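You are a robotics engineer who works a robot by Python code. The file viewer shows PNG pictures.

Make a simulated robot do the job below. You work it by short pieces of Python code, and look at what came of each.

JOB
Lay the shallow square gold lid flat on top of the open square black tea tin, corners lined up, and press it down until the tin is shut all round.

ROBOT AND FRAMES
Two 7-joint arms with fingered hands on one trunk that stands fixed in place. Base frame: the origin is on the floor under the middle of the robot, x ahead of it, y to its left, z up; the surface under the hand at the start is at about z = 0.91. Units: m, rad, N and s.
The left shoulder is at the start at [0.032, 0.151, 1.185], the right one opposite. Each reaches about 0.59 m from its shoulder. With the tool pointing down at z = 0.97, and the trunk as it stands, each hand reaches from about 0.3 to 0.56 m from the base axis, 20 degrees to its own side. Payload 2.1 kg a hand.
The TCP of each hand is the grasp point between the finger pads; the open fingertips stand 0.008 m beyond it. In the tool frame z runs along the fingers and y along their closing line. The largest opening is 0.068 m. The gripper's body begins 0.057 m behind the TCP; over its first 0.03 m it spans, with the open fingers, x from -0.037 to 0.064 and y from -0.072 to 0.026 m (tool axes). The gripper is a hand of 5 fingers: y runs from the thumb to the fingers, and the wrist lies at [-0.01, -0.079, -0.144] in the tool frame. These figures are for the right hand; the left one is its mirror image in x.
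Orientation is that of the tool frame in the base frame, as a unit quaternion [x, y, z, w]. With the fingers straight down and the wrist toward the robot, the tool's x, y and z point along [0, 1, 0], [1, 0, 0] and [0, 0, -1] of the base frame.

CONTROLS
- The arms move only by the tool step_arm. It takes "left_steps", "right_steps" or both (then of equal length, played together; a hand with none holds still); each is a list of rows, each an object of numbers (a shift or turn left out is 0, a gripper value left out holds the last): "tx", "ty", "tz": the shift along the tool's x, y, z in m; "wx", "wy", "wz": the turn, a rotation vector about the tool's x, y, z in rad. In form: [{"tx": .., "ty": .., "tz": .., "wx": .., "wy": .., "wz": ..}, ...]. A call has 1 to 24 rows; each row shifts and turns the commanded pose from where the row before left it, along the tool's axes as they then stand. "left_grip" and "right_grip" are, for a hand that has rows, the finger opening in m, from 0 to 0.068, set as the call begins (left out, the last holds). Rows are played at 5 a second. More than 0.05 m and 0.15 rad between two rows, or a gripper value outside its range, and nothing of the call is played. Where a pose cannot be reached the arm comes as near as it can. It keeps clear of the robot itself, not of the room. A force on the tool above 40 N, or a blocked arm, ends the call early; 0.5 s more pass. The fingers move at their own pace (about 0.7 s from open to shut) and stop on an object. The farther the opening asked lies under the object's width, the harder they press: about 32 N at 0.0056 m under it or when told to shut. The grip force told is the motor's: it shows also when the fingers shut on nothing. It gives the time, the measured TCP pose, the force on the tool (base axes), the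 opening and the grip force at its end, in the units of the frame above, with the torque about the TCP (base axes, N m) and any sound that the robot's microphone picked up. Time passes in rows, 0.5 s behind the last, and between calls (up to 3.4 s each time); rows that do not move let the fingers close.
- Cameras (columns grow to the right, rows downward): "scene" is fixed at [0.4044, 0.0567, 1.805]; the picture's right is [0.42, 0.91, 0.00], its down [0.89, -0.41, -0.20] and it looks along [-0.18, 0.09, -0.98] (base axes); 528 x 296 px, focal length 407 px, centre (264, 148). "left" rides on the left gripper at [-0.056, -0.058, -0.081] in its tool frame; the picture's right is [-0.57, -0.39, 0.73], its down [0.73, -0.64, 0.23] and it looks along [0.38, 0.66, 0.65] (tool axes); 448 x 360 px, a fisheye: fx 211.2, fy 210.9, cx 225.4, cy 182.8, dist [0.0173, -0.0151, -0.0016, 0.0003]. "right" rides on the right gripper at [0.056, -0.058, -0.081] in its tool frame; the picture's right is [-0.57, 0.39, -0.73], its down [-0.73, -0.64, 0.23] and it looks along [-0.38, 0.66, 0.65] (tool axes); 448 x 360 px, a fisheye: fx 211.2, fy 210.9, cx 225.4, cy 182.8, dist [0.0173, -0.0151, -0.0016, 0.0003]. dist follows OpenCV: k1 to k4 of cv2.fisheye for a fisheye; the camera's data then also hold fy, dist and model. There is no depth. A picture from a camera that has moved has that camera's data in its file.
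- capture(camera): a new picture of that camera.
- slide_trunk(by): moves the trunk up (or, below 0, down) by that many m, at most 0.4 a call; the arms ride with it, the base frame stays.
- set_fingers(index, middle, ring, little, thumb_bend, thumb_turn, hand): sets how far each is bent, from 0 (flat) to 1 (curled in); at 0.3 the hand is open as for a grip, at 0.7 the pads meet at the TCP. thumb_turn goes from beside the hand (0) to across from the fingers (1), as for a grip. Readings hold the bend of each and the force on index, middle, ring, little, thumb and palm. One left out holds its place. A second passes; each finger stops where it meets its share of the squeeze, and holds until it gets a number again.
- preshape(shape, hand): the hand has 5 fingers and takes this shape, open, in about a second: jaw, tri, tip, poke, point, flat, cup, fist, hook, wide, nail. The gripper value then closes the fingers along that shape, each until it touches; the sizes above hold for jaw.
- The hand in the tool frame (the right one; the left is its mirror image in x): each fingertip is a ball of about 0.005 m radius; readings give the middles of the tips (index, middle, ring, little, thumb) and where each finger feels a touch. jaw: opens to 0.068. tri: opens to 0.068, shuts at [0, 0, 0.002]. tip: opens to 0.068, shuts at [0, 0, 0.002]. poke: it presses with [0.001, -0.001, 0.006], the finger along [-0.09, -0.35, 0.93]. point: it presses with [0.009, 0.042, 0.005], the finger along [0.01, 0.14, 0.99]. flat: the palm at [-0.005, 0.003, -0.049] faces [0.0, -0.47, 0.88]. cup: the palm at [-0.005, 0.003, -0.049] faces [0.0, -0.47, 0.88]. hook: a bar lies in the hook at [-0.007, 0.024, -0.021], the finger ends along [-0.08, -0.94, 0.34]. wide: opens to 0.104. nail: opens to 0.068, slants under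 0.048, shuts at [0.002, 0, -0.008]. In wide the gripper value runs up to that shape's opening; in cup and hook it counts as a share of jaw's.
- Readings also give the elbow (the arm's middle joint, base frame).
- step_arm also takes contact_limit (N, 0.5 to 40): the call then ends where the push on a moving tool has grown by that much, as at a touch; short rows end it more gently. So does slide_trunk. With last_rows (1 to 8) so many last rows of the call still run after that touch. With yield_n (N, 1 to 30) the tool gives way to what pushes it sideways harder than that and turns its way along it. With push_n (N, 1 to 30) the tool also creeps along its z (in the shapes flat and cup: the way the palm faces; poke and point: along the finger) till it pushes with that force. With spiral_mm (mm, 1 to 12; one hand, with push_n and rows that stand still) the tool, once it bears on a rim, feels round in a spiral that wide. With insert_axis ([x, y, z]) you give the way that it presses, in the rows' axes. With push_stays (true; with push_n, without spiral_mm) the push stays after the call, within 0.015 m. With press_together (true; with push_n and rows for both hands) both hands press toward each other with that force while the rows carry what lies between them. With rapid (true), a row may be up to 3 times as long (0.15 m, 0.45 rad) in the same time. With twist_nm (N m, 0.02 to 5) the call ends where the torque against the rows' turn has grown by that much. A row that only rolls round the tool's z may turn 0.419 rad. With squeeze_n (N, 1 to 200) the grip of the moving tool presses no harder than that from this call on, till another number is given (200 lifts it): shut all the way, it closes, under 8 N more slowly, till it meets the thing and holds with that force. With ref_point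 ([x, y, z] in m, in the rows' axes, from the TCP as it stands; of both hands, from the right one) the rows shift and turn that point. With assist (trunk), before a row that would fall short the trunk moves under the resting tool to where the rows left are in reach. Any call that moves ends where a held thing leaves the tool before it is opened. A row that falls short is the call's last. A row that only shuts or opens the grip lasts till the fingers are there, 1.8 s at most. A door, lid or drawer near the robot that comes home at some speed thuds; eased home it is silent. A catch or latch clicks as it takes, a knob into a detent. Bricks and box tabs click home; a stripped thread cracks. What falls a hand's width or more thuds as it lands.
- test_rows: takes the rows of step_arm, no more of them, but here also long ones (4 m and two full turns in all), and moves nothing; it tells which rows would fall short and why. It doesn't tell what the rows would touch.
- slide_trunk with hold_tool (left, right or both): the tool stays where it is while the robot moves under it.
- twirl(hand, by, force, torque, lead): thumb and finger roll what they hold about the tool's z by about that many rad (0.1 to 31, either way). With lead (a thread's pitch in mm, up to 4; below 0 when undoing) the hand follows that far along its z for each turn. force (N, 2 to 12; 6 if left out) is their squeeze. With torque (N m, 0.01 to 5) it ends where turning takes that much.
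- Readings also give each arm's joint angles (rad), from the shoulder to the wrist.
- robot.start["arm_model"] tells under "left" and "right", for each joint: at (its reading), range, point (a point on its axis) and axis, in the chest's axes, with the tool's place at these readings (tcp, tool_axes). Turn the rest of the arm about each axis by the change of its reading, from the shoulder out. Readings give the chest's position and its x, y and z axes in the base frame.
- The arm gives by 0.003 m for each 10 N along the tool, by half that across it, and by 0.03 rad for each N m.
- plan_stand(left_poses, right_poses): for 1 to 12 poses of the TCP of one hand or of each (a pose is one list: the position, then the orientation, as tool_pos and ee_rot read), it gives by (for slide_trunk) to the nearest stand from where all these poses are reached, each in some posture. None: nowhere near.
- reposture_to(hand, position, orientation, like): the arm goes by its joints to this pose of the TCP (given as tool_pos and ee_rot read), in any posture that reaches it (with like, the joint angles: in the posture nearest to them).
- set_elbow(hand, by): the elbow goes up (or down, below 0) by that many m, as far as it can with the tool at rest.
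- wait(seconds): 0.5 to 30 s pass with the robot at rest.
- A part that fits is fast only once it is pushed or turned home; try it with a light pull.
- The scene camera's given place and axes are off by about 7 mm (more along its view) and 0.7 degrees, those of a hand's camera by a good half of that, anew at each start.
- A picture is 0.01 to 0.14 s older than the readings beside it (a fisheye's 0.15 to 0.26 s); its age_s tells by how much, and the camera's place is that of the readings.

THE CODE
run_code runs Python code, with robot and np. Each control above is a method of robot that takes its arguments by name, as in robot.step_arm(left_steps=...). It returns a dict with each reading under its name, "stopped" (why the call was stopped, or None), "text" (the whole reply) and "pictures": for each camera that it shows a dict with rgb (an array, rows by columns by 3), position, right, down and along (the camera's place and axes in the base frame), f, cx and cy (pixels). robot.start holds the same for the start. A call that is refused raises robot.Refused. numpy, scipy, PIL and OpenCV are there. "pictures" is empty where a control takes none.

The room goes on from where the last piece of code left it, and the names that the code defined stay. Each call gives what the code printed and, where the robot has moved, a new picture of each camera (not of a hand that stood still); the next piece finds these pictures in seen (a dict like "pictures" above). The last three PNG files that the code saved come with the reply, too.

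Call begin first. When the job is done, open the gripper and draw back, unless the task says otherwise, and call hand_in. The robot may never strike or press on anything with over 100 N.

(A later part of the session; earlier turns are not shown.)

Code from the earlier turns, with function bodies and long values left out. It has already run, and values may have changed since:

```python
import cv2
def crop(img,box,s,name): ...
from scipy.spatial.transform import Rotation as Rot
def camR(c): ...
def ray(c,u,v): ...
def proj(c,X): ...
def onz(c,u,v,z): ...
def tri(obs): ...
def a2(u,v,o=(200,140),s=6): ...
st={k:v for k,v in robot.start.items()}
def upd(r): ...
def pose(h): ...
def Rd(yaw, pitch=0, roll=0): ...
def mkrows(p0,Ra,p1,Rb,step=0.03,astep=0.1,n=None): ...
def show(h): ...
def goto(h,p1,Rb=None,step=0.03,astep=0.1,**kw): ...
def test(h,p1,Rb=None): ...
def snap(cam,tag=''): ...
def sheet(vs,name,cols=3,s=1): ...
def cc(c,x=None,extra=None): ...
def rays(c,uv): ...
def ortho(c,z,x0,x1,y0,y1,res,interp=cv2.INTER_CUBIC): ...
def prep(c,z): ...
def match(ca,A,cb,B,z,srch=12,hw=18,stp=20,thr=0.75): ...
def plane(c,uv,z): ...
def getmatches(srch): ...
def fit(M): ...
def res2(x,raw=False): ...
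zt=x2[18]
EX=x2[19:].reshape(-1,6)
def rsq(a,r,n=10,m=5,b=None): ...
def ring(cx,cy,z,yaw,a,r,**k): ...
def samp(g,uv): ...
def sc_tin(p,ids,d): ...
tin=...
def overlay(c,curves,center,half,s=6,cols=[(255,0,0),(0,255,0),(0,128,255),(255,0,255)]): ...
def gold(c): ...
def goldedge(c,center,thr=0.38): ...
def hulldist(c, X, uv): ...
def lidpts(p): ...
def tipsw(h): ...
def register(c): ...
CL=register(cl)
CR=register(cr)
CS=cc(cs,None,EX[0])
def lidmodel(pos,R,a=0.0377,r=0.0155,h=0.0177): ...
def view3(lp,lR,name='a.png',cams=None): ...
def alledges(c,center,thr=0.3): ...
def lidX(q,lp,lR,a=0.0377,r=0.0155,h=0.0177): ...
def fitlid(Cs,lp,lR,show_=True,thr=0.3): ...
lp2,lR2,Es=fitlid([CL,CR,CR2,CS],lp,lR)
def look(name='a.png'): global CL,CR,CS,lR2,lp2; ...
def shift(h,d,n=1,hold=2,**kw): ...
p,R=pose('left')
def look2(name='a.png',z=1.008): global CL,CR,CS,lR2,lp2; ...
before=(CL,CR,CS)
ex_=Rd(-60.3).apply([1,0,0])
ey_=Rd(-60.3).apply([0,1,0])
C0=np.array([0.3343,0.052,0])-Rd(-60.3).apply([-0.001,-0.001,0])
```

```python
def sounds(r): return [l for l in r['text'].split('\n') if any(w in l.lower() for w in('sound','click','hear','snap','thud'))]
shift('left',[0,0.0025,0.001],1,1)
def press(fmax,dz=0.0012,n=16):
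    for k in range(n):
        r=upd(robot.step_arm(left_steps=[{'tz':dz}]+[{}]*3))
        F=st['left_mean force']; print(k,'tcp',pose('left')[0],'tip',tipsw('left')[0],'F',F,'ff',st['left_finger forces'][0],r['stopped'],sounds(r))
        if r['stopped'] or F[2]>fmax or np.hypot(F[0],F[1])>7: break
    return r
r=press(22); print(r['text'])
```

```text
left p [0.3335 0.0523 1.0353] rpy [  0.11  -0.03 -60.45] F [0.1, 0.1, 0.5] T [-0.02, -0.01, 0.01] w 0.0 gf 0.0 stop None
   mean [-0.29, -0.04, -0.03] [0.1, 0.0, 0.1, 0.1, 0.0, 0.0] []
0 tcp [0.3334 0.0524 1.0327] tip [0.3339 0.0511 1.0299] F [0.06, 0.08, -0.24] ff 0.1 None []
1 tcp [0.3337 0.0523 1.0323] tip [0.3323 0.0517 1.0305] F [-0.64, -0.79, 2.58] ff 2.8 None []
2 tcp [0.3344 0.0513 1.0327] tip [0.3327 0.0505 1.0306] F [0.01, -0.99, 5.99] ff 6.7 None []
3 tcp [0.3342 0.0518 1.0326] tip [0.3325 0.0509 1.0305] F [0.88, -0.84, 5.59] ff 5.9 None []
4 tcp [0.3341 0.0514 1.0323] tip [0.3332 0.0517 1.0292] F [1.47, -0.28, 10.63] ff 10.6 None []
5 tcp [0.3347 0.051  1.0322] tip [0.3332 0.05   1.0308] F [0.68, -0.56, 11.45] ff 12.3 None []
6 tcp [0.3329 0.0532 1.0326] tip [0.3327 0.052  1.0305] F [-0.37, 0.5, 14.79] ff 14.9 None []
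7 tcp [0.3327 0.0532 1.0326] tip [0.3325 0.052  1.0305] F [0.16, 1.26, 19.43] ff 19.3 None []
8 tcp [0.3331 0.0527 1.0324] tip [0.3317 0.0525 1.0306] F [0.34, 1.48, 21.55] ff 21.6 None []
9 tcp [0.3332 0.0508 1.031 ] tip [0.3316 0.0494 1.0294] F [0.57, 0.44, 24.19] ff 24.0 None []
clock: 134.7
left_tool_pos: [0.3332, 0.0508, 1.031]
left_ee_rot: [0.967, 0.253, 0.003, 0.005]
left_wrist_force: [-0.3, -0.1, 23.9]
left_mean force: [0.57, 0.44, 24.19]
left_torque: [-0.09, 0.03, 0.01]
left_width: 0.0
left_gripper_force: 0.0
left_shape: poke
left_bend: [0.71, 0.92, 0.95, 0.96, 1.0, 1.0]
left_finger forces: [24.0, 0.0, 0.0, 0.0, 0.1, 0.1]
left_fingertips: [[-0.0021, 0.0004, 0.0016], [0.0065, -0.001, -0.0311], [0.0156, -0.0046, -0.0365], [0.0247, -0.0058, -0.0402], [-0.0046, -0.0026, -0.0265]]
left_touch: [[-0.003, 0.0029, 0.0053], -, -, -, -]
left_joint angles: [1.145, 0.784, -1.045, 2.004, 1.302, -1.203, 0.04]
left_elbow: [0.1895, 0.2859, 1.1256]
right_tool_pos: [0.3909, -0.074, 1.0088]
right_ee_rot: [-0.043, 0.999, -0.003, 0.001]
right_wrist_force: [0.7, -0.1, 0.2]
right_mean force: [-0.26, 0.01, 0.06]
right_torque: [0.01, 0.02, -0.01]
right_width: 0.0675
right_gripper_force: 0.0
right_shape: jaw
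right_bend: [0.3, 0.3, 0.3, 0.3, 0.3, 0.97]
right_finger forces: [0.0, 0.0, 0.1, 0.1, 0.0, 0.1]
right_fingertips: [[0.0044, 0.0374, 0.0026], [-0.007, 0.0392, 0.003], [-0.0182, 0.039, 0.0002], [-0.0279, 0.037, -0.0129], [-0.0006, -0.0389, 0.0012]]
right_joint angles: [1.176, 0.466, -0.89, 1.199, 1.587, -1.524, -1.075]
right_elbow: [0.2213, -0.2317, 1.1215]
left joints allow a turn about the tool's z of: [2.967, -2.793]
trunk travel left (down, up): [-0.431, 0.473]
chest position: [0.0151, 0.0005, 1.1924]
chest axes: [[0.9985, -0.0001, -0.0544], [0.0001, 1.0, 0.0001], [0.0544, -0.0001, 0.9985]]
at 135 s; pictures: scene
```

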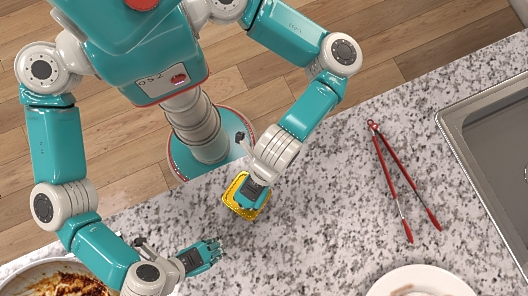

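```python
r=press(31,dz=0.001,n=6)
cr=snap('right'); C2=register(cr)
def sideview(c,center,az=None,half=0.06,res=0.0002,dz=0.025):
    d=np.array(center)-c['position']; d[2]=0; d/=np.linalg.norm(d); e=np.array([d[1],-d[0],0])
    U,V=np.meshgrid(np.arange(-half,half,res),np.arange(dz,-dz*1.4,-res))
    X=np.array(center)+U[...,None]*e+V[...,None]*np.array([0,0,1.])
    uv=proj(c,X.reshape(-1,3)).reshape(*U.shape,2).astype(np.float32)
    return cv2.remap(np.asarray(c['rgb']).astype(np.uint8),uv[...,0],uv[...,1],cv2.INTER_CUBIC)
cen=[tin[0],tin[1],1.01]
sheet([sideview(before[1],cen,res=0.00015),sideview(C2,cen,res=0.00015)],'a.png',cols=2)
```

```text
0 tcp [0.3333 0.0505 1.0309] tip [0.3317 0.0491 1.0293] F [1.45, 1.38, 26.95] ff 26.6 None []
1 tcp [0.3335 0.0504 1.0308] tip [0.3319 0.0508 1.0291] F [1.16, 0.57, 29.34] ff 29.0 None []
2 tcp [0.3346 0.0508 1.031 ] tip [0.3331 0.0505 1.0295] F [1.37, -0.27, 31.63] ff 31.5 None []
right n 820 med px 0.09999422786881951 ex [-0.1015 -0.8046  0.3907  1.9022  1.8294 -1.1447]
at 137 s; pictures: scene, a.png
```

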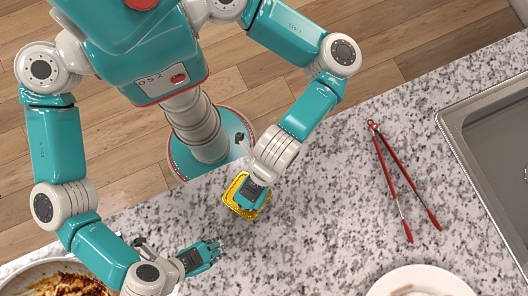

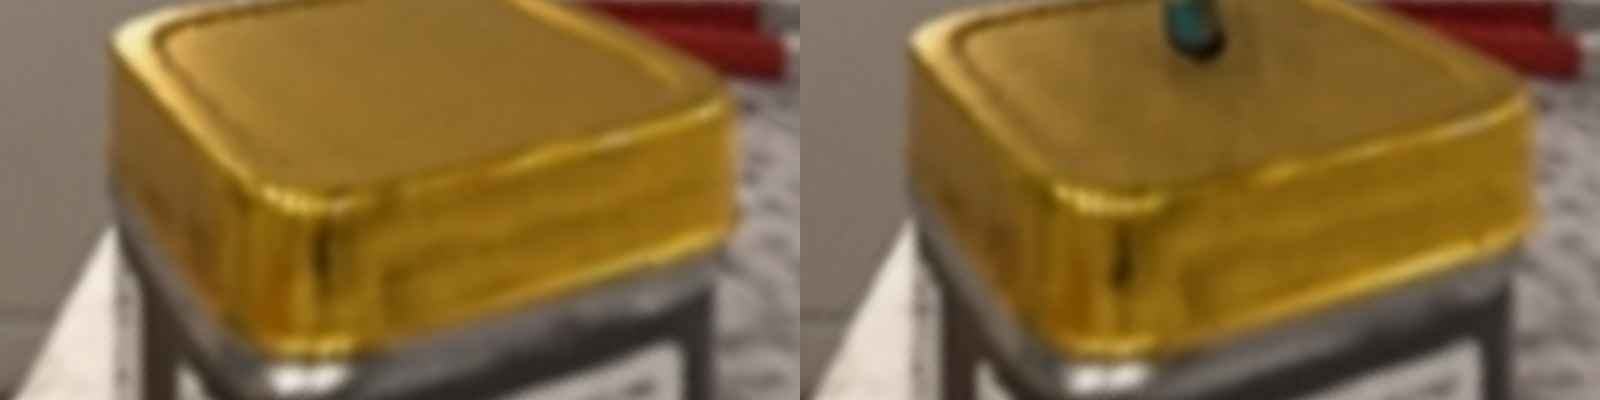

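```python
def release():
    r=upd(robot.step_arm(left_steps=[{'tz':-0.003}]*6+[{'tz':-0.005}]*2+[{}])); show('left'); print(sounds(r))
release()
def corner(sx,sy,d=0.021):
    T=np.array([0.3345,0.0518,0])+sx*d*ex_+sy*d*ey_-Rd(-60.3).apply([-0.002,0.0005,0])
    goto('left',T+[0,0,1.043],Rd(-60.3),step=0.01); goto('left',T+[0,0,1.037],Rd(-60.3),step=0.003)
    r=upd(robot.step_arm(left_steps=[{'tz':0.001}]*10,contact_limit=3)); print('touch',tipsw('left')[0])
    r=press(25,dz=0.0022,n=9); release()
corner(1,1); corner(-1,-1)
```

```text
left p [0.335  0.0515 1.0482] rpy [  0.08  -0.14 -60.57] F [0.4, 0.2, -0.2] T [-0.01, 0.02, 0.01] w 0.0 gf 0.1 stop None
[]
left p [0.3628 0.0453 1.0443] rpy [ -0.14  -0.08 -59.98] F [0.3, -0.5, -0.4] T [0.03, 0.01, 0.0] w 0.0 gf 0.0 stop None
left p [0.3635 0.0478 1.0347] rpy [  0.     0.   -60.57] F [-0.1, -0.2, 0.2] T [0.01, 0.03, 0.01] w 0.0 gf 0.1 stop None
touch [0.3638 0.0458 1.0311]
0 tcp [0.3657 0.0464 1.0319] tip [0.3632 0.0461 1.0309] F [0.67, -0.05, 4.6] ff 5.7 None []
1 tcp [0.3653 0.0465 1.0322] tip [0.3634 0.0462 1.0308] F [2.07, 0.13, 10.88] ff 11.8 None []
2 tcp [0.3645 0.0451 1.0321] tip [0.3626 0.0448 1.0307] F [0.95, 0.11, 16.33] ff 16.3 None []
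3 tcp [0.3658 0.0456 1.0317] tip [0.3633 0.046  1.0295] F [0.36, 1.34, 21.62] ff 21.8 None []
4 tcp [0.366  0.0453 1.0316] tip [0.3635 0.0457 1.0294] F [1.51, 1.4, 26.78] ff 26.5 None []
left p [0.3657 0.045  1.0489] rpy [  0.2    0.3  -60.56] F [0.0, -0.1, -1.1] T [0.0, -0.03, -0.03] w 0.0 gf 0.1 stop None
[]
left p [0.3054 0.0613 1.0444] rpy [ -0.31  -0.27 -60.45] F [0.1, 0.5, 0.5] T [-0.01, 0.0, 0.0] w 0.0 gf 0.0 stop None
left p [0.3091 0.0619 1.0363] rpy [  0.03   0.11 -59.98] F [-0.5, -0.1, -0.7] T [0.03, 0.02, -0.01] w 0.0 gf 0.0 stop None
touch [0.3058 0.0633 1.0301]
0 tcp [0.3083 0.0623 1.0319] tip [0.3056 0.0626 1.0296] F [-0.24, 0.1, 5.26] ff 5.5 None []
1 tcp [0.3089 0.0609 1.0319] tip [0.3063 0.0612 1.0303] F [-0.11, 0.62, 11.98] ff 12.6 None []
2 tcp [0.3084 0.0612 1.032 ] tip [0.3059 0.0611 1.0306] F [1.23, 1.15, 17.93] ff 18.2 None []
3 tcp [0.3091 0.0604 1.0316] tip [0.3062 0.0621 1.0306] F [0.38, -0.32, 24.76] ff 25.0 None []
4 tcp [0.3089 0.0605 1.0316] tip [0.306  0.0622 1.0306] F [0.68, 0.28, 28.26] ff 28.3 None []
left p [0.3078 0.0618 1.0483] rpy [ -0.11   0.03 -60.09] F [0.5, -0.8, -0.4] T [0.0, -0.01, -0.03] w 0.0 gf 0.1 stop None
[]
at 163 s; pictures: scene, left
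```

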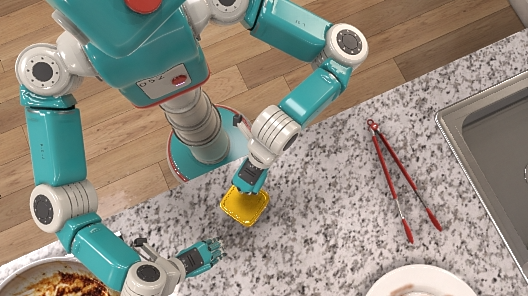

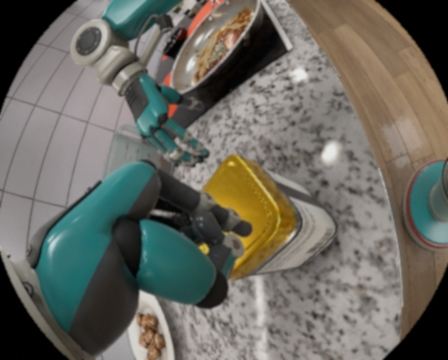

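```python
corner(1,-1); corner(-1,1)
goto('left',[0.33,0.07,1.085],Rd(-60.3),step=0.015); upd(robot.wait(seconds=0.5))
look2('b.png')
sheet([sideview(before[1],cen,res=0.00015,dz=0.03),sideview(CR,cen,res=0.00015,dz=0.03)],'a.png',cols=2)
```

```text
left p [0.3452 0.0825 1.0425] rpy [ -0.11   0.03 -60.09] F [0.5, -0.1, 0.3] T [0.0, 0.03, -0.03] w 0.0 gf 0.0 stop None
left p [0.3443 0.0809 1.037 ] rpy [  0.19  -0.17 -60.45] F [-0.2, 0.5, 1.1] T [-0.03, -0.04, 0.0] w 0.0 gf 0.1 stop None
touch [0.3412 0.0821 1.0294]
0 tcp [0.3429 0.0815 1.0311] tip [0.3413 0.0816 1.0292] F [-0.5, -1.07, 4.91] ff 6.7 None []
1 tcp [0.3427 0.0818 1.0311] tip [0.3411 0.0819 1.0292] F [-0.28, -0.5, 9.81] ff 10.7 None []
2 tcp [0.3427 0.0801 1.0329] tip [0.3405 0.0795 1.0325] F [-0.59, -0.3, 14.47] ff 15.4 None []
3 tcp [0.3448 0.0805 1.0323] tip [0.3426 0.0816 1.0313] F [0.89, -0.3, 21.62] ff 23.5 None []
4 tcp [0.3433 0.0801 1.0326] tip [0.341  0.0795 1.0315] F [1.95, 0.93, 26.73] ff 27.1 None []
left p [0.3435 0.0819 1.0492] rpy [  0.39   0.13 -60.45] F [0.0, 0.2, 0.4] T [-0.02, -0.01, 0.0] w 0.0 gf 0.0 stop None
[]
left p [0.3293 0.0257 1.0442] rpy [  0.     0.   -60.57] F [0.2, 0.5, -0.7] T [0.0, -0.01, 0.03] w 0.0 gf 0.0 stop None
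left p [0.3271 0.0229 1.0365] rpy [ -0.11   0.03 -59.98] F [-0.6, -0.6, 0.3] T [-0.04, -0.04, 0.01] w 0.0 gf 0.1 stop None
touch [0.3242 0.0231 1.031 ]
0 tcp [0.3262 0.0237 1.0331] tip [0.3253 0.0236 1.0316] F [1.32, 0.01, 4.1] ff 4.6 None []
1 tcp [0.3274 0.0242 1.0326] tip [0.3254 0.0247 1.0299] F [1.19, -0.83, 9.15] ff 8.8 None []
2 tcp [0.3275 0.0229 1.0324] tip [0.3247 0.0238 1.031 ] F [1.82, -1.15, 15.84] ff 16.2 None []
3 tcp [0.3275 0.0227 1.0324] tip [0.3247 0.0236 1.031 ] F [1.88, -0.93, 22.48] ff 22.8 None []
4 tcp [0.328  0.0224 1.0321] tip [0.3248 0.0236 1.0309] F [1.43, -2.63, 29.34] ff 29.5 None []
left p [0.3273 0.0226 1.048 ] rpy [ -0.22   0.06 -59.98] F [-0.4, 0.2, 0.9] T [0.01, 0.01, 0.02] w 0.0 gf 0.1 stop None
[]
left p [0.329  0.0713 1.0884] rpy [  0.     0.   -60.57] F [0.0, 0.5, 0.3] T [0.0, 0.02, 0.0] w 0.0 gf 0.0 stop None
left n 1314 med px 0.08423939695006766 ex [-0.7776 -0.7166 -0.3658  0.8835 -0.2857  0.1725]
right n 767 med px 0.09990669970090948 ex [-1.2452 -1.2938 -1.2868  3.4577  1.7727  0.4167]
lid [0.3419 0.0388 1.01  ] [ -9.2   -0.57 -54.67] dil [-1.1633  5.3736  0.0557] med 0.2753889583980491 [123, 119, 60]
off [  7.9024 -13.3181 -13.6062]
at 188 s; pictures: scene, left, b.png, a.png
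```

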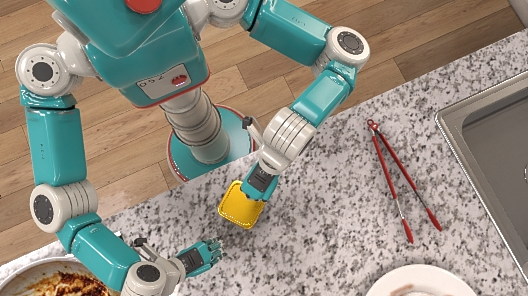

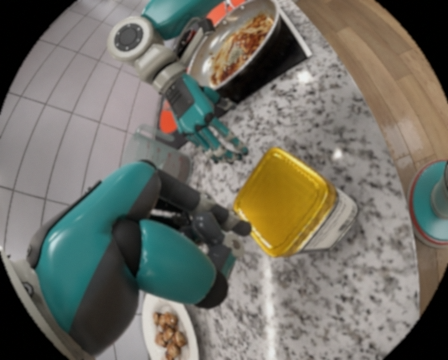

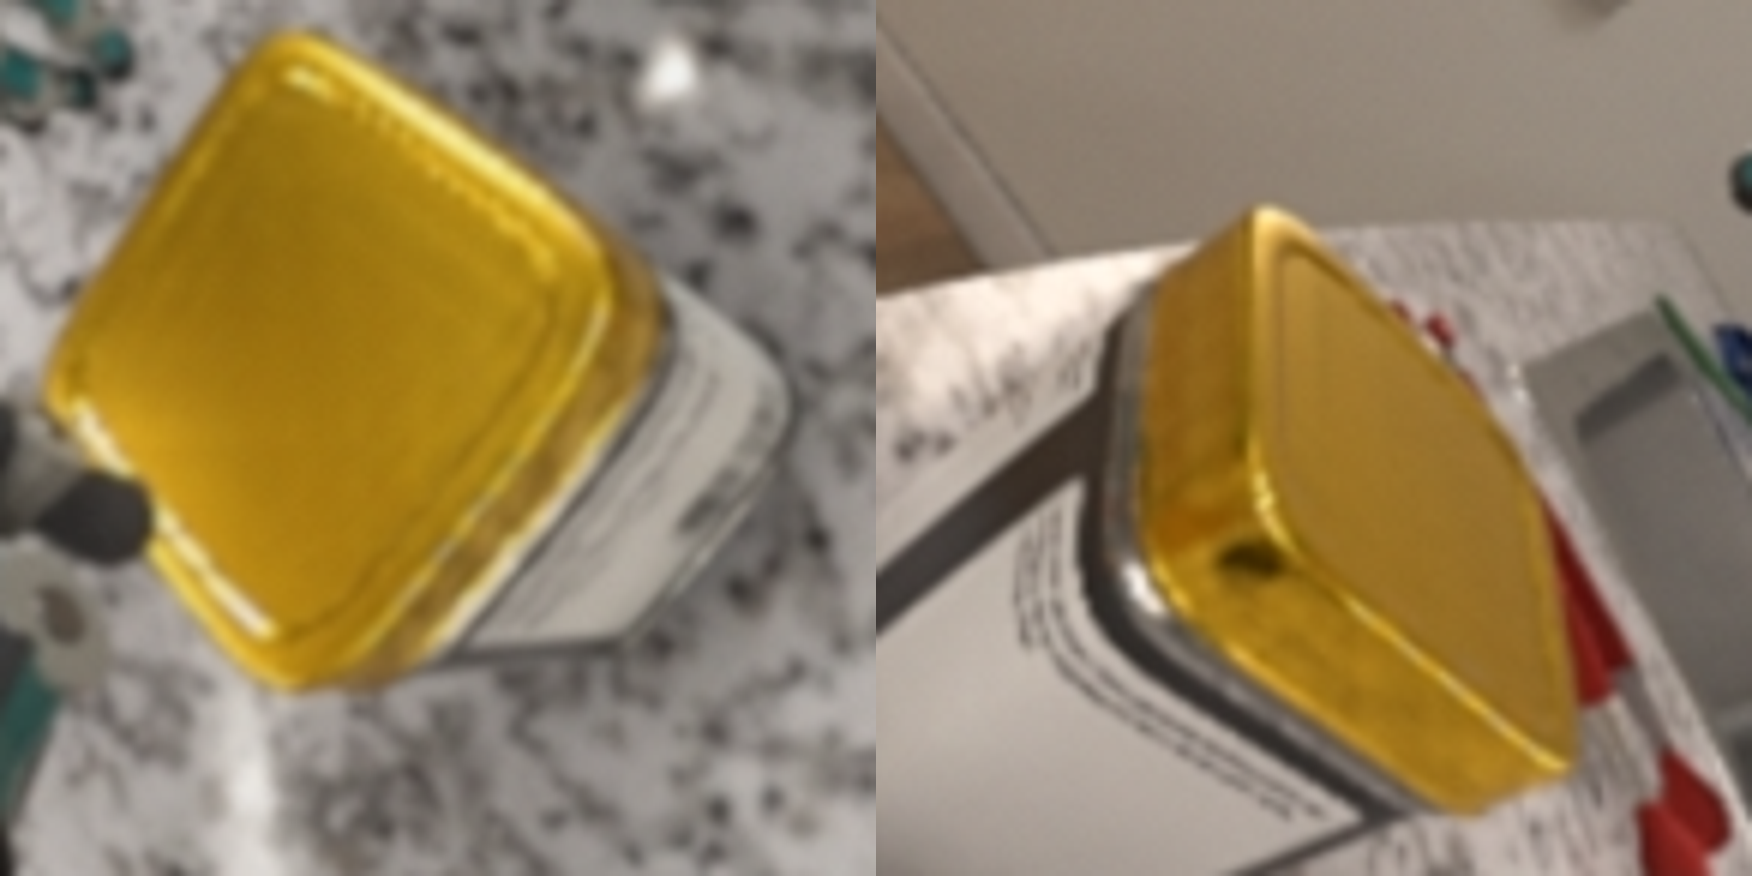

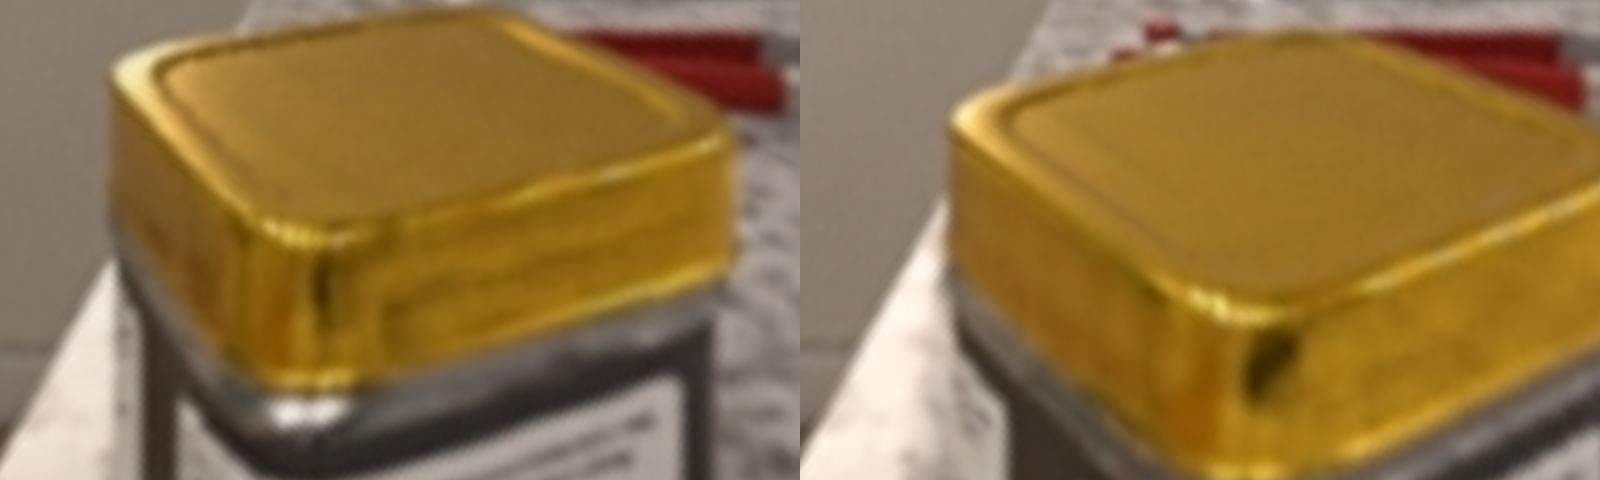

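```python
prev=(CL,CR,CS)
r=upd(robot.wait(seconds=1.0)); print(sounds(r)); show('left'); show('right'); print(st['right_finger forces'],tipsw('right'))
CL=register(snap('left')); CR=register(snap('right')); CS=cc(snap('scene'),None,EX[0])
base=ring(tin[0],tin[1],zt,tin[3],tin[4],tin[5])[0]
sheet([overlay(c,[base],[0.334,0.05,0.98],h,s_) for c,h,s_ in [(before[1],100,3),(prev[1],100,3),(CR,100,3),(before[2],50,6),(prev[2],50,6),(CS,50,6),(before[0],100,3),(prev[0],100,3),(CL,100,3)]],'a.png',cols=3)
```

```text
[]
left p [0.3289 0.0711 1.0883] rpy [  0.     0.   -60.57] F [-0.6, -0.1, 0.6] T [-0.02, 0.02, 0.0] w 0.0 gf 0.0 stop None
right p [ 0.3918 -0.0734  1.0098] rpy [ 0.01  0.34 94.93] F [0.5, -0.1, -0.6] T [0.03, 0.01, -0.02] w 0.0675 gf 0.1 stop None
[0.1, 0.0, 0.0, 0.0, 0.0, 0.0] [[ 0.3842 -0.0365  1.007 ]
 [ 0.3954 -0.0338  1.0066]
 [ 0.4066 -0.033   1.0094]
 [ 0.4164 -0.0341  1.0225]
 [ 0.3957 -0.1121  1.0088]]
left n 1315 med px 0.0827729870044891 ex [-0.7759 -0.6273 -0.3093  0.824  -0.3103  0.1058]
right n 772 med px 0.10082397432057633 ex [-1.3353 -1.3013 -1.3107  3.4106  1.7716  0.4565]
at 189 s; pictures: scene, a.png
```

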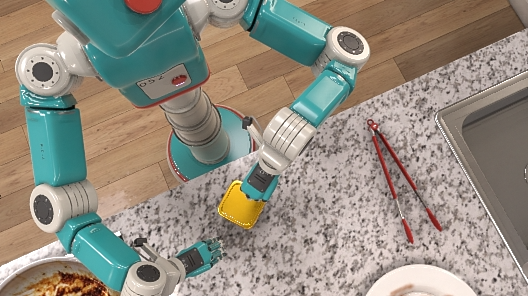

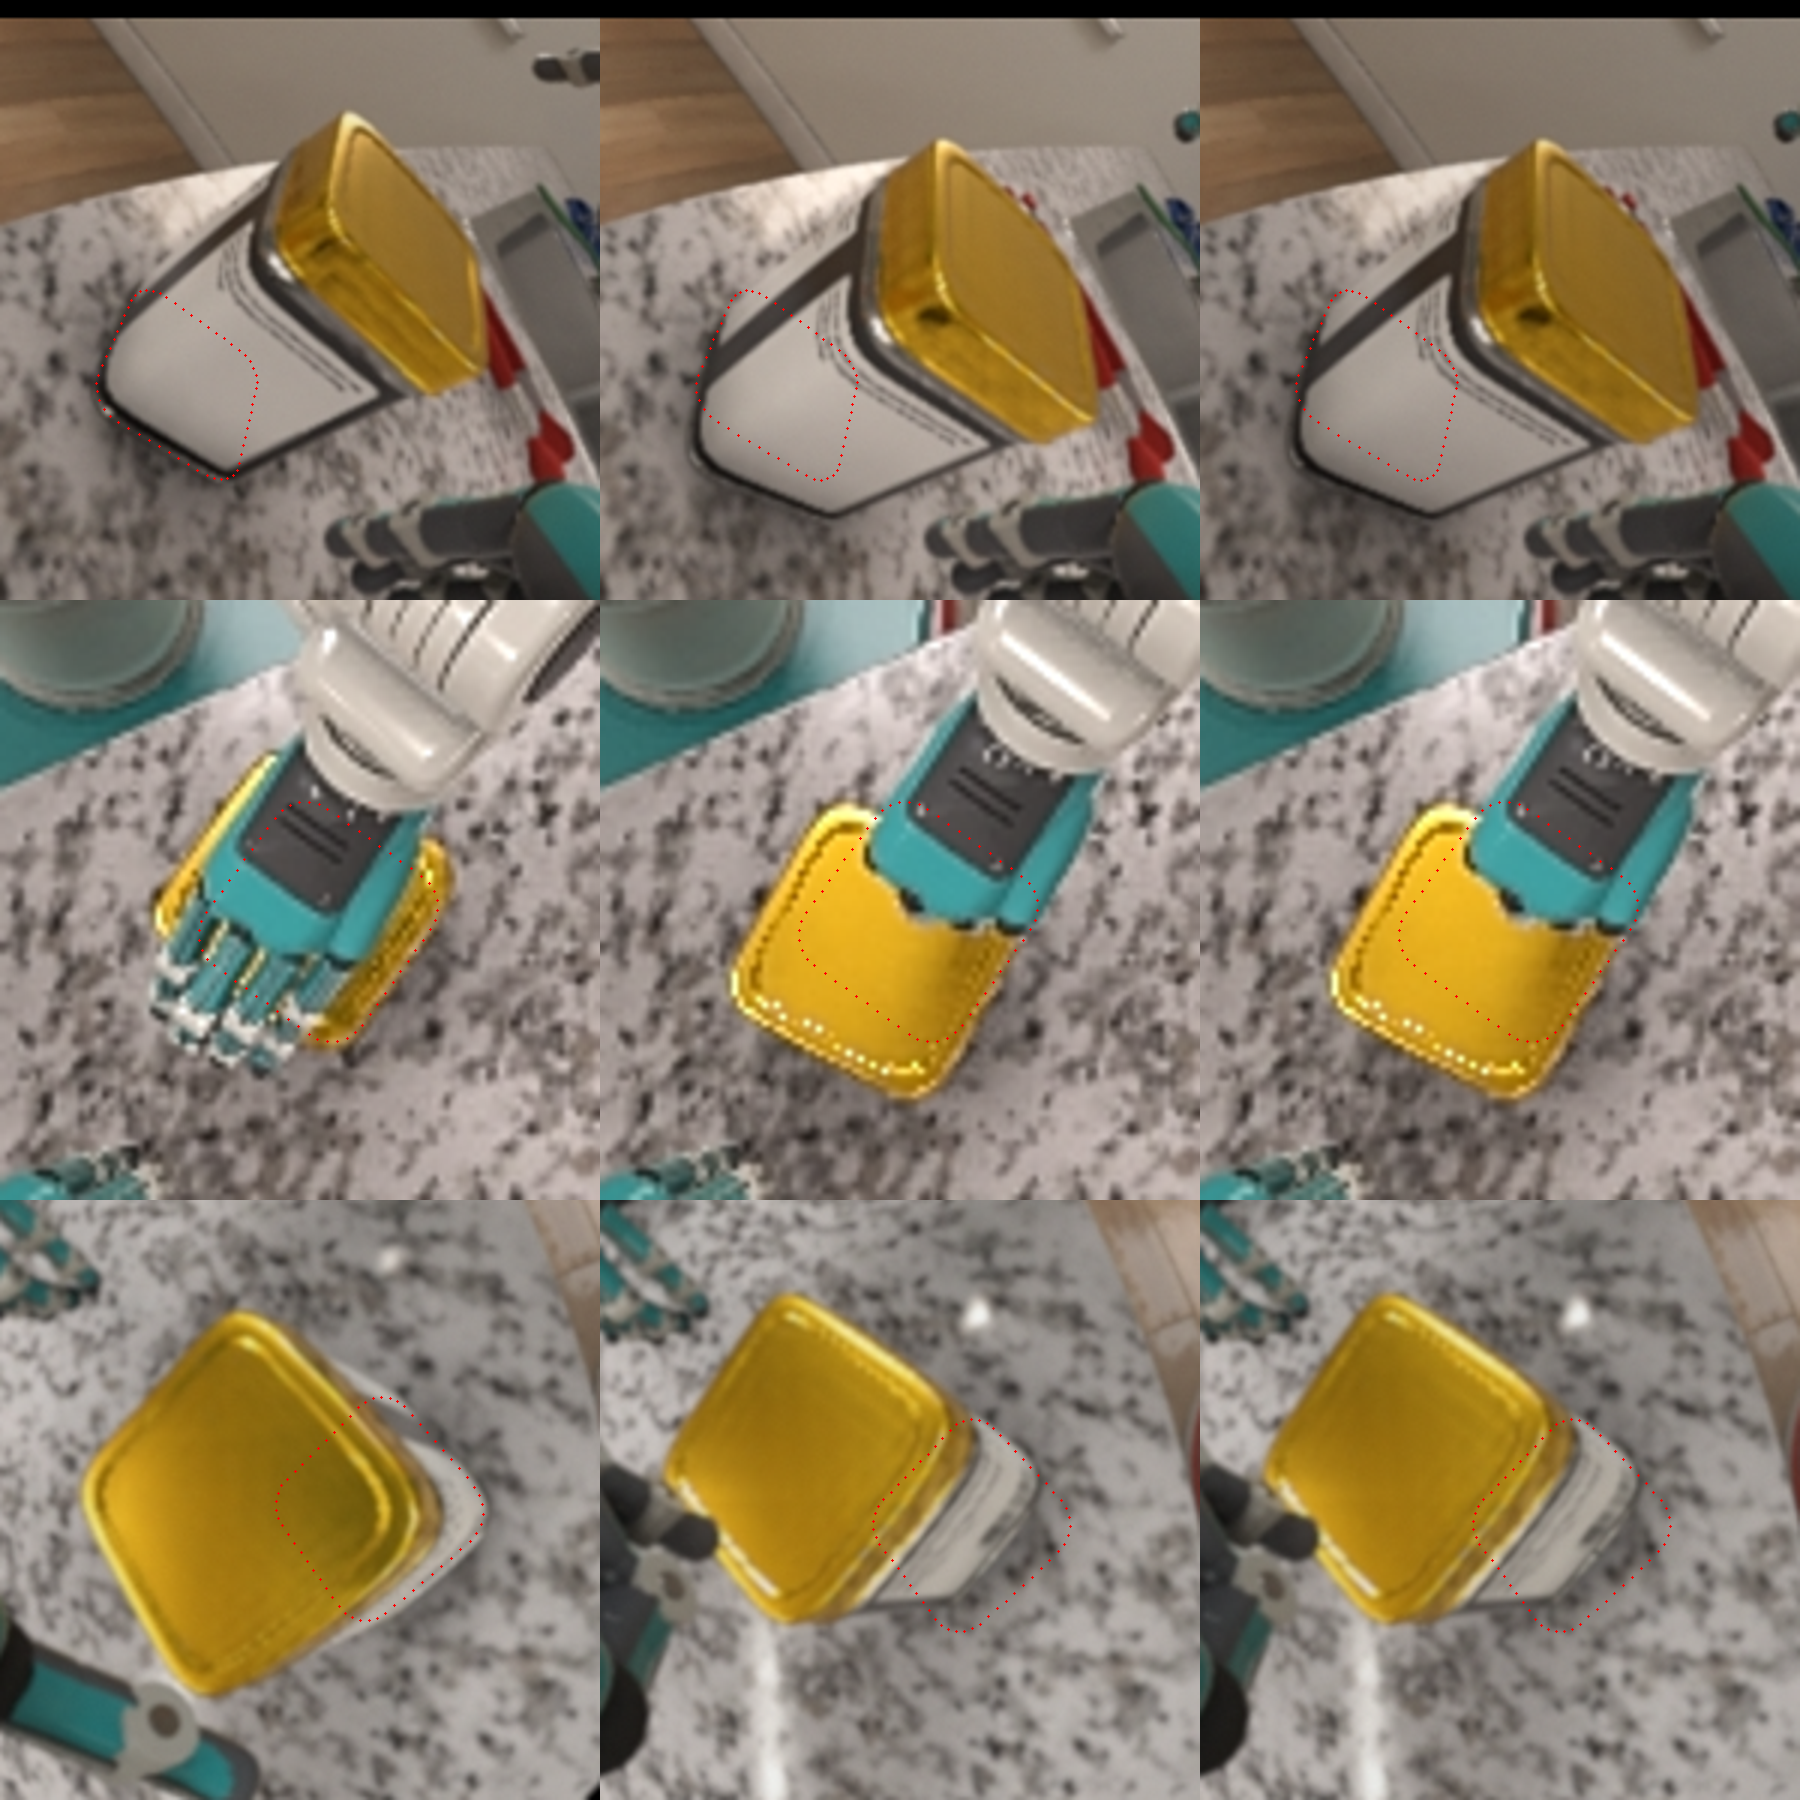

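```python
lp=np.array([0.344,0.037,1.008]); lR=Rot.from_euler('z',-55,degrees=True)
for it in range(3):
    lp,lR,Es=fitlid([CL,CR,CS],lp,lR,thr=0.36)
yaw=lR.as_euler('xyz')[2]
m=lidmodel(lp,lR); base2=ring(lp[0],lp[1],zt,yaw,tin[4],tin[5])[0]
sheet([overlay(c,[m[0],m[1],base2],[lp[0],lp[1],0.98],h,s_) for c,h,s_ in [(CL,75,6),(CR,90,5)]],'a.png',cols=2)
print('moved',(lp[:2]-tin[:2])*1000,np.degrees(yaw)+60.3)
```

```text
lid [0.3465 0.0366 1.0087] [  0.44  -0.09 -52.63] dil [0.8753 0.9776 0.7428] med 0.2501050340221347 [333, 327, 132]
lid [0.3465 0.0366 1.0087] [  0.44  -0.09 -52.63] dil [0.8753 0.9776 0.7428] med 0.25010506766306984 [333, 327, 132]
lid [0.3465 0.0366 1.0087] [  0.44  -0.09 -52.63] dil [0.8753 0.9776 0.7428] med 0.250105068418342 [333, 327, 132]
moved [ 12.5112 -15.4389] 7.670134558114697
at 189 s; pictures: a.png
```

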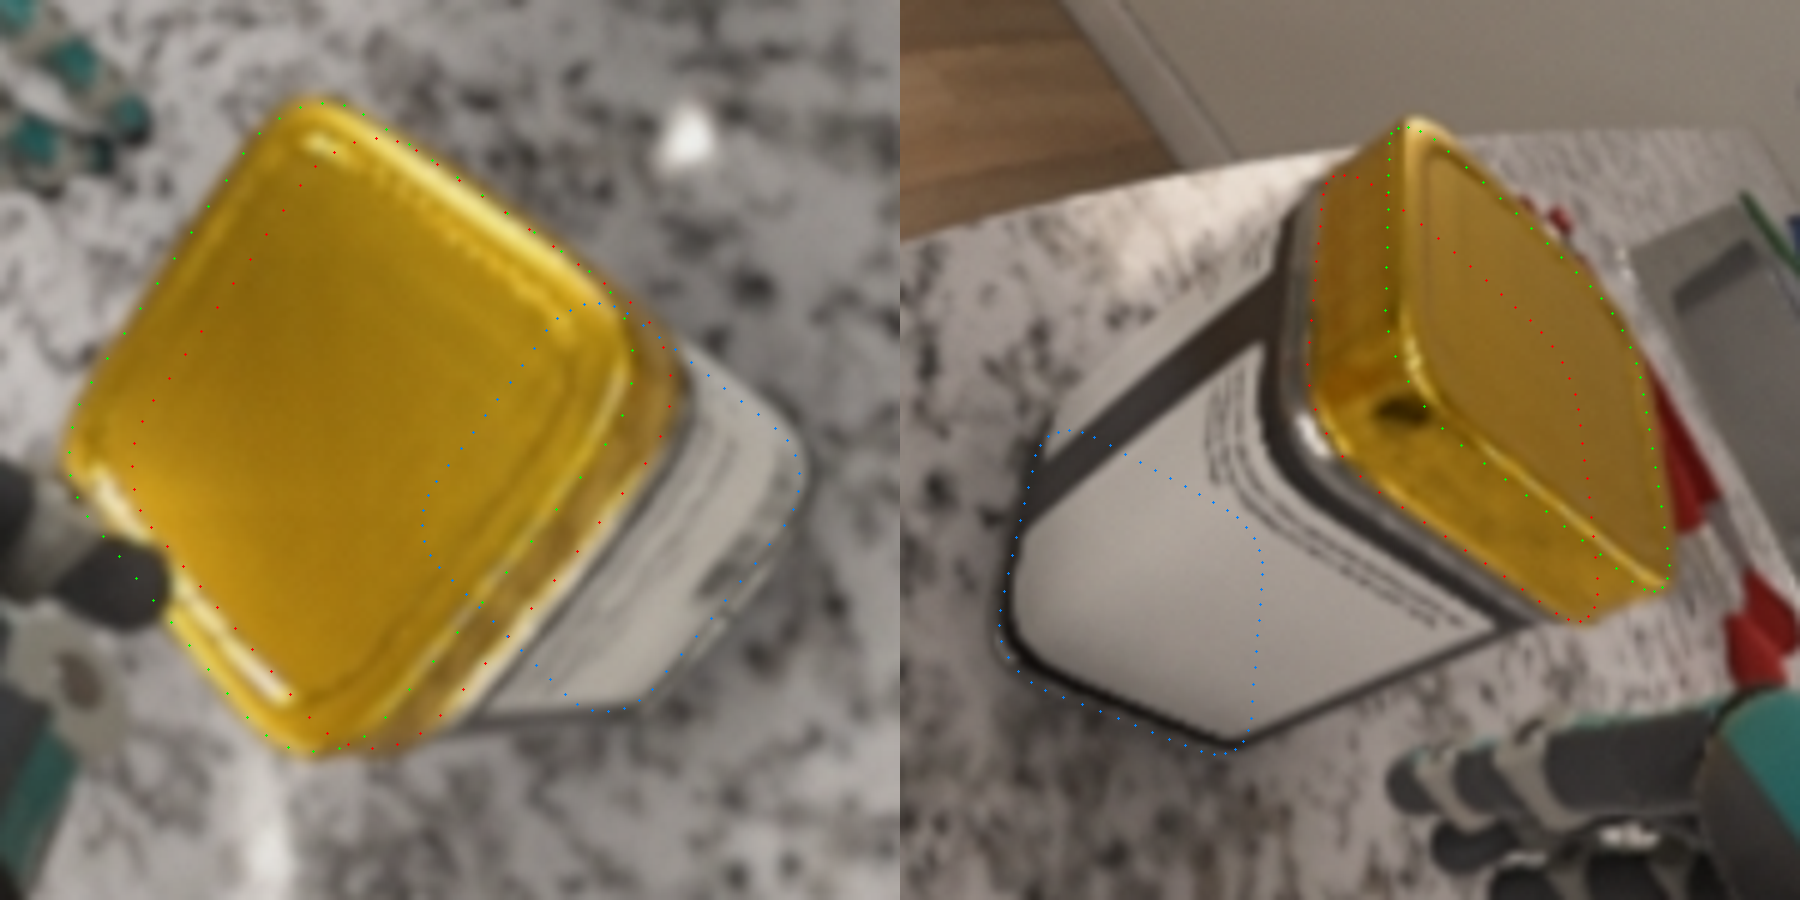

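```python
goto('right',[0.40,-0.105,1.01],Rd(95),step=0.01)
upd(robot.preshape(shape='wide',hand='left'))
upd(robot.step_arm(left_steps=[{}]*4,left_grip=0.098))
Y2=-52.6; L2=lp.copy()
T=np.array([L2[0],L2[1],0])-Rd(Y2).apply([0.002,0,0])
goto('left',T+[0,0,1.06],Rd(Y2),step=0.01); goto('left',T+[0,0,1.04],Rd(Y2),step=0.005)
goto('left',T+[0,0,1.0185],Rd(Y2),step=0.003,contact_limit=3); print(T,tipsw('left'))
upd(robot.wait(seconds=0.5)); c0=register(snap('right'))
sheet([overlay(c0,[],[L2[0],L2[1],0.98],90,5)],'a.png',cols=1)
```

```text
right p [ 0.4003 -0.1026  1.0085] rpy [-0.24 -0.22 94.93] F [-0.1, 0.6, -0.5] T [0.04, 0.01, 0.02] w 0.0675 gf 0.0 stop None
left p [0.3445 0.0362 1.0577] rpy [  0.15   0.07 -52.55] F [0.2, 0.0, -0.5] T [-0.01, 0.02, 0.03] w 0.0989 gf 0.0 stop None
left p [0.3458 0.0351 1.0399] rpy [ -0.15  -0.07 -52.44] F [0.5, -0.9, 0.2] T [0.03, 0.01, 0.02] w 0.0989 gf 0.1 stop None
left p [0.3452 0.0337 1.0191] rpy [ -0.29  -0.14 -52.44] F [-0.1, -0.1, -0.5] T [0.03, -0.01, 0.0] w 0.0989 gf 0.0 stop None
[0.3449 0.0354 0.    ] [[ 0.3742 -0.0106  1.0275]
 [ 0.3831 -0.004   1.0253]
 [ 0.3926  0.0018  1.0279]
 [ 0.3995  0.0122  1.0426]
 [ 0.312   0.0768  1.0265]]
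right n 832 med px 0.09478210515505481 ex [-0.3041 -0.6804  0.1829  0.6869  1.1603  0.0918]
at 197 s; pictures: scene, right, left, a.png
```

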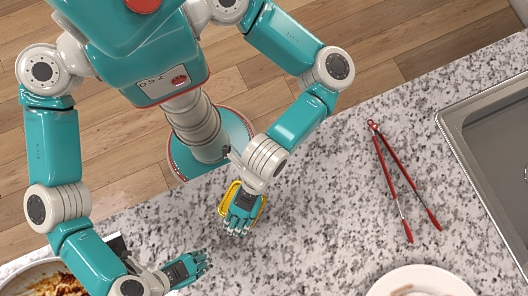

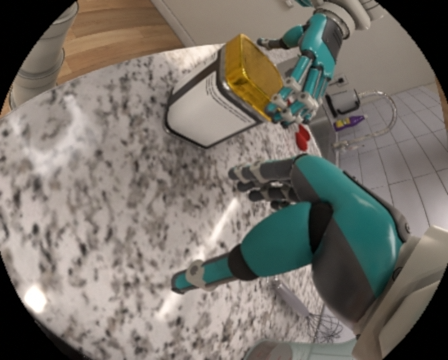

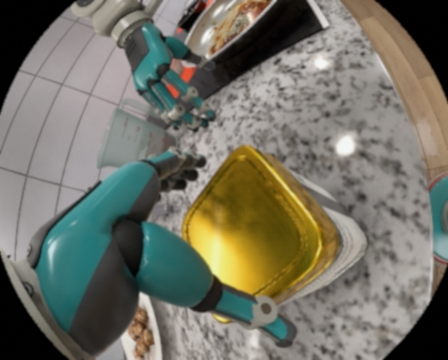

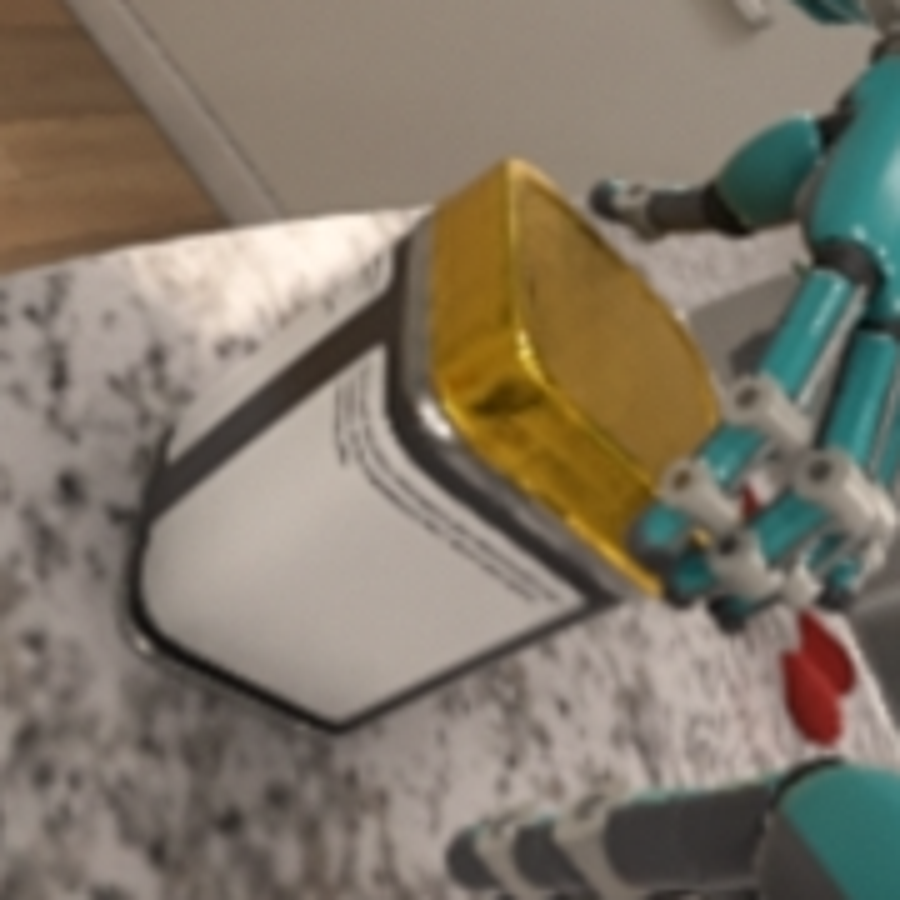

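```python
shift('left',[0,0.001,-0.0015],1,1)
upd(robot.step_arm(left_steps=[{}]*4,left_grip=0.085)); 
r=upd(robot.step_arm(left_steps=[{}]*6,left_grip=0.06,squeeze_n=12)); show('left'); print(st['left_finger forces'],st['left_mean force'],tipsw('left'))
c1=register(snap('right'))
r=shift('left',[0,0,0.007],7,3,contact_limit=5)
upd(robot.wait(seconds=1.0)); print(st['left_mean force'])
c2=register(snap('right'))
sheet([overlay(c,[base2],[L2[0],L2[1],0.98],90,5) for c in (c1,c2)],'a.png',cols=2)
```

```text
left p [0.3469 0.035  1.0174] rpy [ -0.29  -0.14 -52.44] F [-0.1, -0.6, -0.3] T [-0.01, -0.01, 0.0] w 0.0989 gf 0.1 stop None
   mean [-0.08, -0.18, 0.07] [0.0, 0.1, 0.0, 0.1, 0.0, 0.0] []
left p [0.345  0.0344 1.0182] rpy [ -0.07  -0.22 -52.44] F [0.2, 0.7, 3.4] T [0.01, 0.0, 0.05] w 0.0746 gf 12.4 stop None
[8.3, 3.7, 2.0, 0.0, 14.6, 0.0] [-0.07, 0.07, 2.46] [[ 0.3676 -0.0033  1.0193]
 [ 0.3766  0.0051  1.0184]
 [ 0.3857  0.0118  1.0201]
 [ 0.3899  0.0233  1.03  ]
 [ 0.3186  0.0701  1.0188]]
right n 830 med px 0.09299257161688246 ex [-0.2899 -0.7613  0.2195  0.589   1.2589  0.2396]
left p [0.3458 0.0361 1.0243] rpy [ -0.18  -0.18 -52.44] F [0.6, 0.7, -2.7] T [-0.02, 0.06, 0.01] w 0.075 gf 11.6 stop None
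   mean [0.09, 0.22, -2.5] [8.7, 4.2, 2.4, 0.1, 15.3, 0.0] []
[0.09, -0.11, -2.5]
right n 845 med px 0.09210117717545074 ex [-0.3528 -0.6928  0.1312  0.6025  1.1554  0.131 ]
at 204 s; pictures: scene, left, a.png
```

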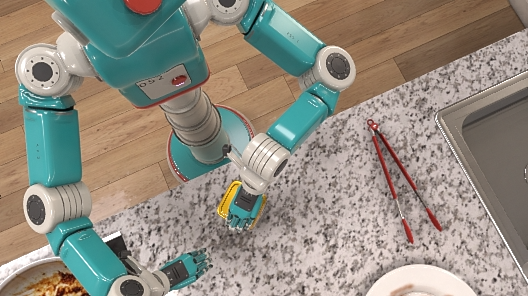

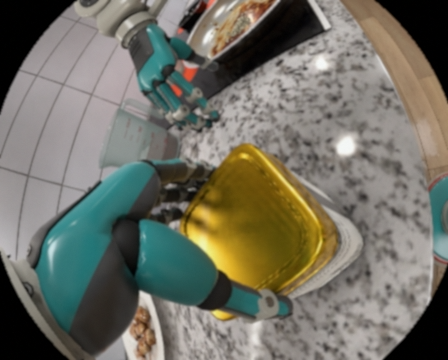

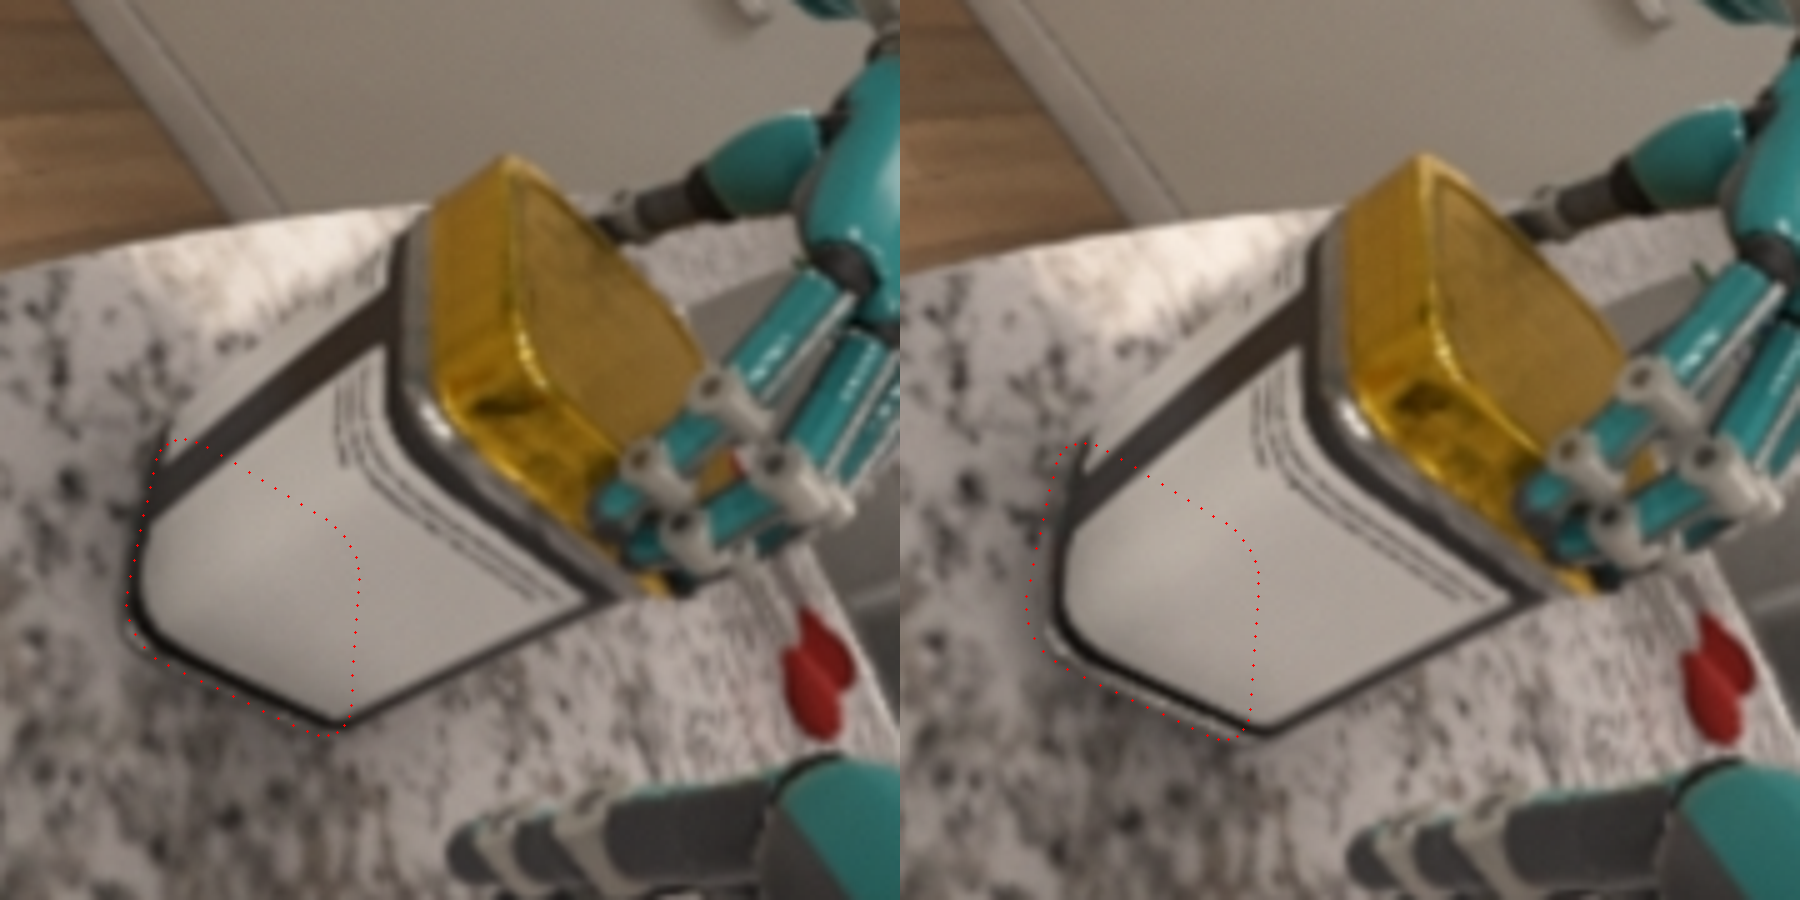

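```python
p,R=pose('left')
T=np.array([0.334,0.052,0])-Rd(-60.3).apply([0.002,0,0])
goto('left',T+[0,0,p[2]+0.002],Rd(-60.3),step=0.003,astep=0.02,contact_limit=4)
for k in range(8):
    r=shift('left',[0,0,-0.0015],2,3)
    if st['left_mean force'][2]>0.3: break
```

```text
left p [0.3308 0.0506 1.0268] rpy [  0.42   0.24 -60.34] F [-0.7, 0.5, -2.4] T [0.0, 0.0, 0.02] w 0.0749 gf 11.9 stop None
left p [0.3324 0.0502 1.0248] rpy [  0.42   0.24 -60.34] F [1.4, 0.3, -3.0] T [0.01, 0.01, -0.01] w 0.075 gf 12.2 stop None
   mean [0.09, -0.07, -2.53] [9.3, 3.9, 1.3, 0.0, 14.4, 0.1] []
left p [0.3326 0.051  1.0227] rpy [  0.42   0.24 -60.34] F [-0.2, 0.1, -1.6] T [0.0, -0.01, 0.0] w 0.0753 gf 12.7 stop None
   mean [-0.19, 0.3, -2.47] [9.0, 3.8, 1.5, 0.1, 14.1, 0.0] []
left p [0.3304 0.0497 1.0223] rpy [  0.42   0.24 -60.34] F [0.0, -0.9, -0.9] T [-0.01, 0.02, 0.01] w 0.0745 gf 12.1 stop None
   mean [-0.11, -0.14, -2.59] [9.4, 3.8, 1.5, 0.0, 14.6, 0.0] []
left p [0.332  0.0504 1.02  ] rpy [  0.42   0.24 -60.34] F [0.5, -1.1, -2.9] T [0.0, 0.01, 0.01] w 0.0745 gf 11.7 stop None
   mean [0.02, -0.02, -2.61] [9.0, 3.7, 1.7, 0.1, 14.5, 0.1] []
left p [0.3325 0.0503 1.0196] rpy [  0.42   0.24 -60.34] F [-0.3, 0.5, -2.9] T [0.02, 0.0, 0.01] w 0.0744 gf 11.8 stop None
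   mean [0.18, 0.08, -2.46] [9.2, 3.8, 1.3, 0.0, 14.2, 0.1] []
left p [0.3316 0.0501 1.0198] rpy [  0.39   0.13 -60.34] F [1.7, 0.1, 1.1] T [-0.01, -0.03, 0.04] w 0.0746 gf 11.5 stop None
   mean [0.75, 0.28, 0.2] [9.4, 3.6, 1.5, 0.0, 13.7, 0.1] []
left p [0.332  0.0503 1.0197] rpy [  0.39   0.13 -60.34] F [0.2, -0.1, 1.9] T [-0.06, -0.02, 0.02] w 0.0747 gf 12.2 stop None
   mean [-0.56, -0.65, 1.28] [9.5, 3.5, 1.5, 0.0, 13.9, 0.1] []
at 214 s; pictures: scene, left
```

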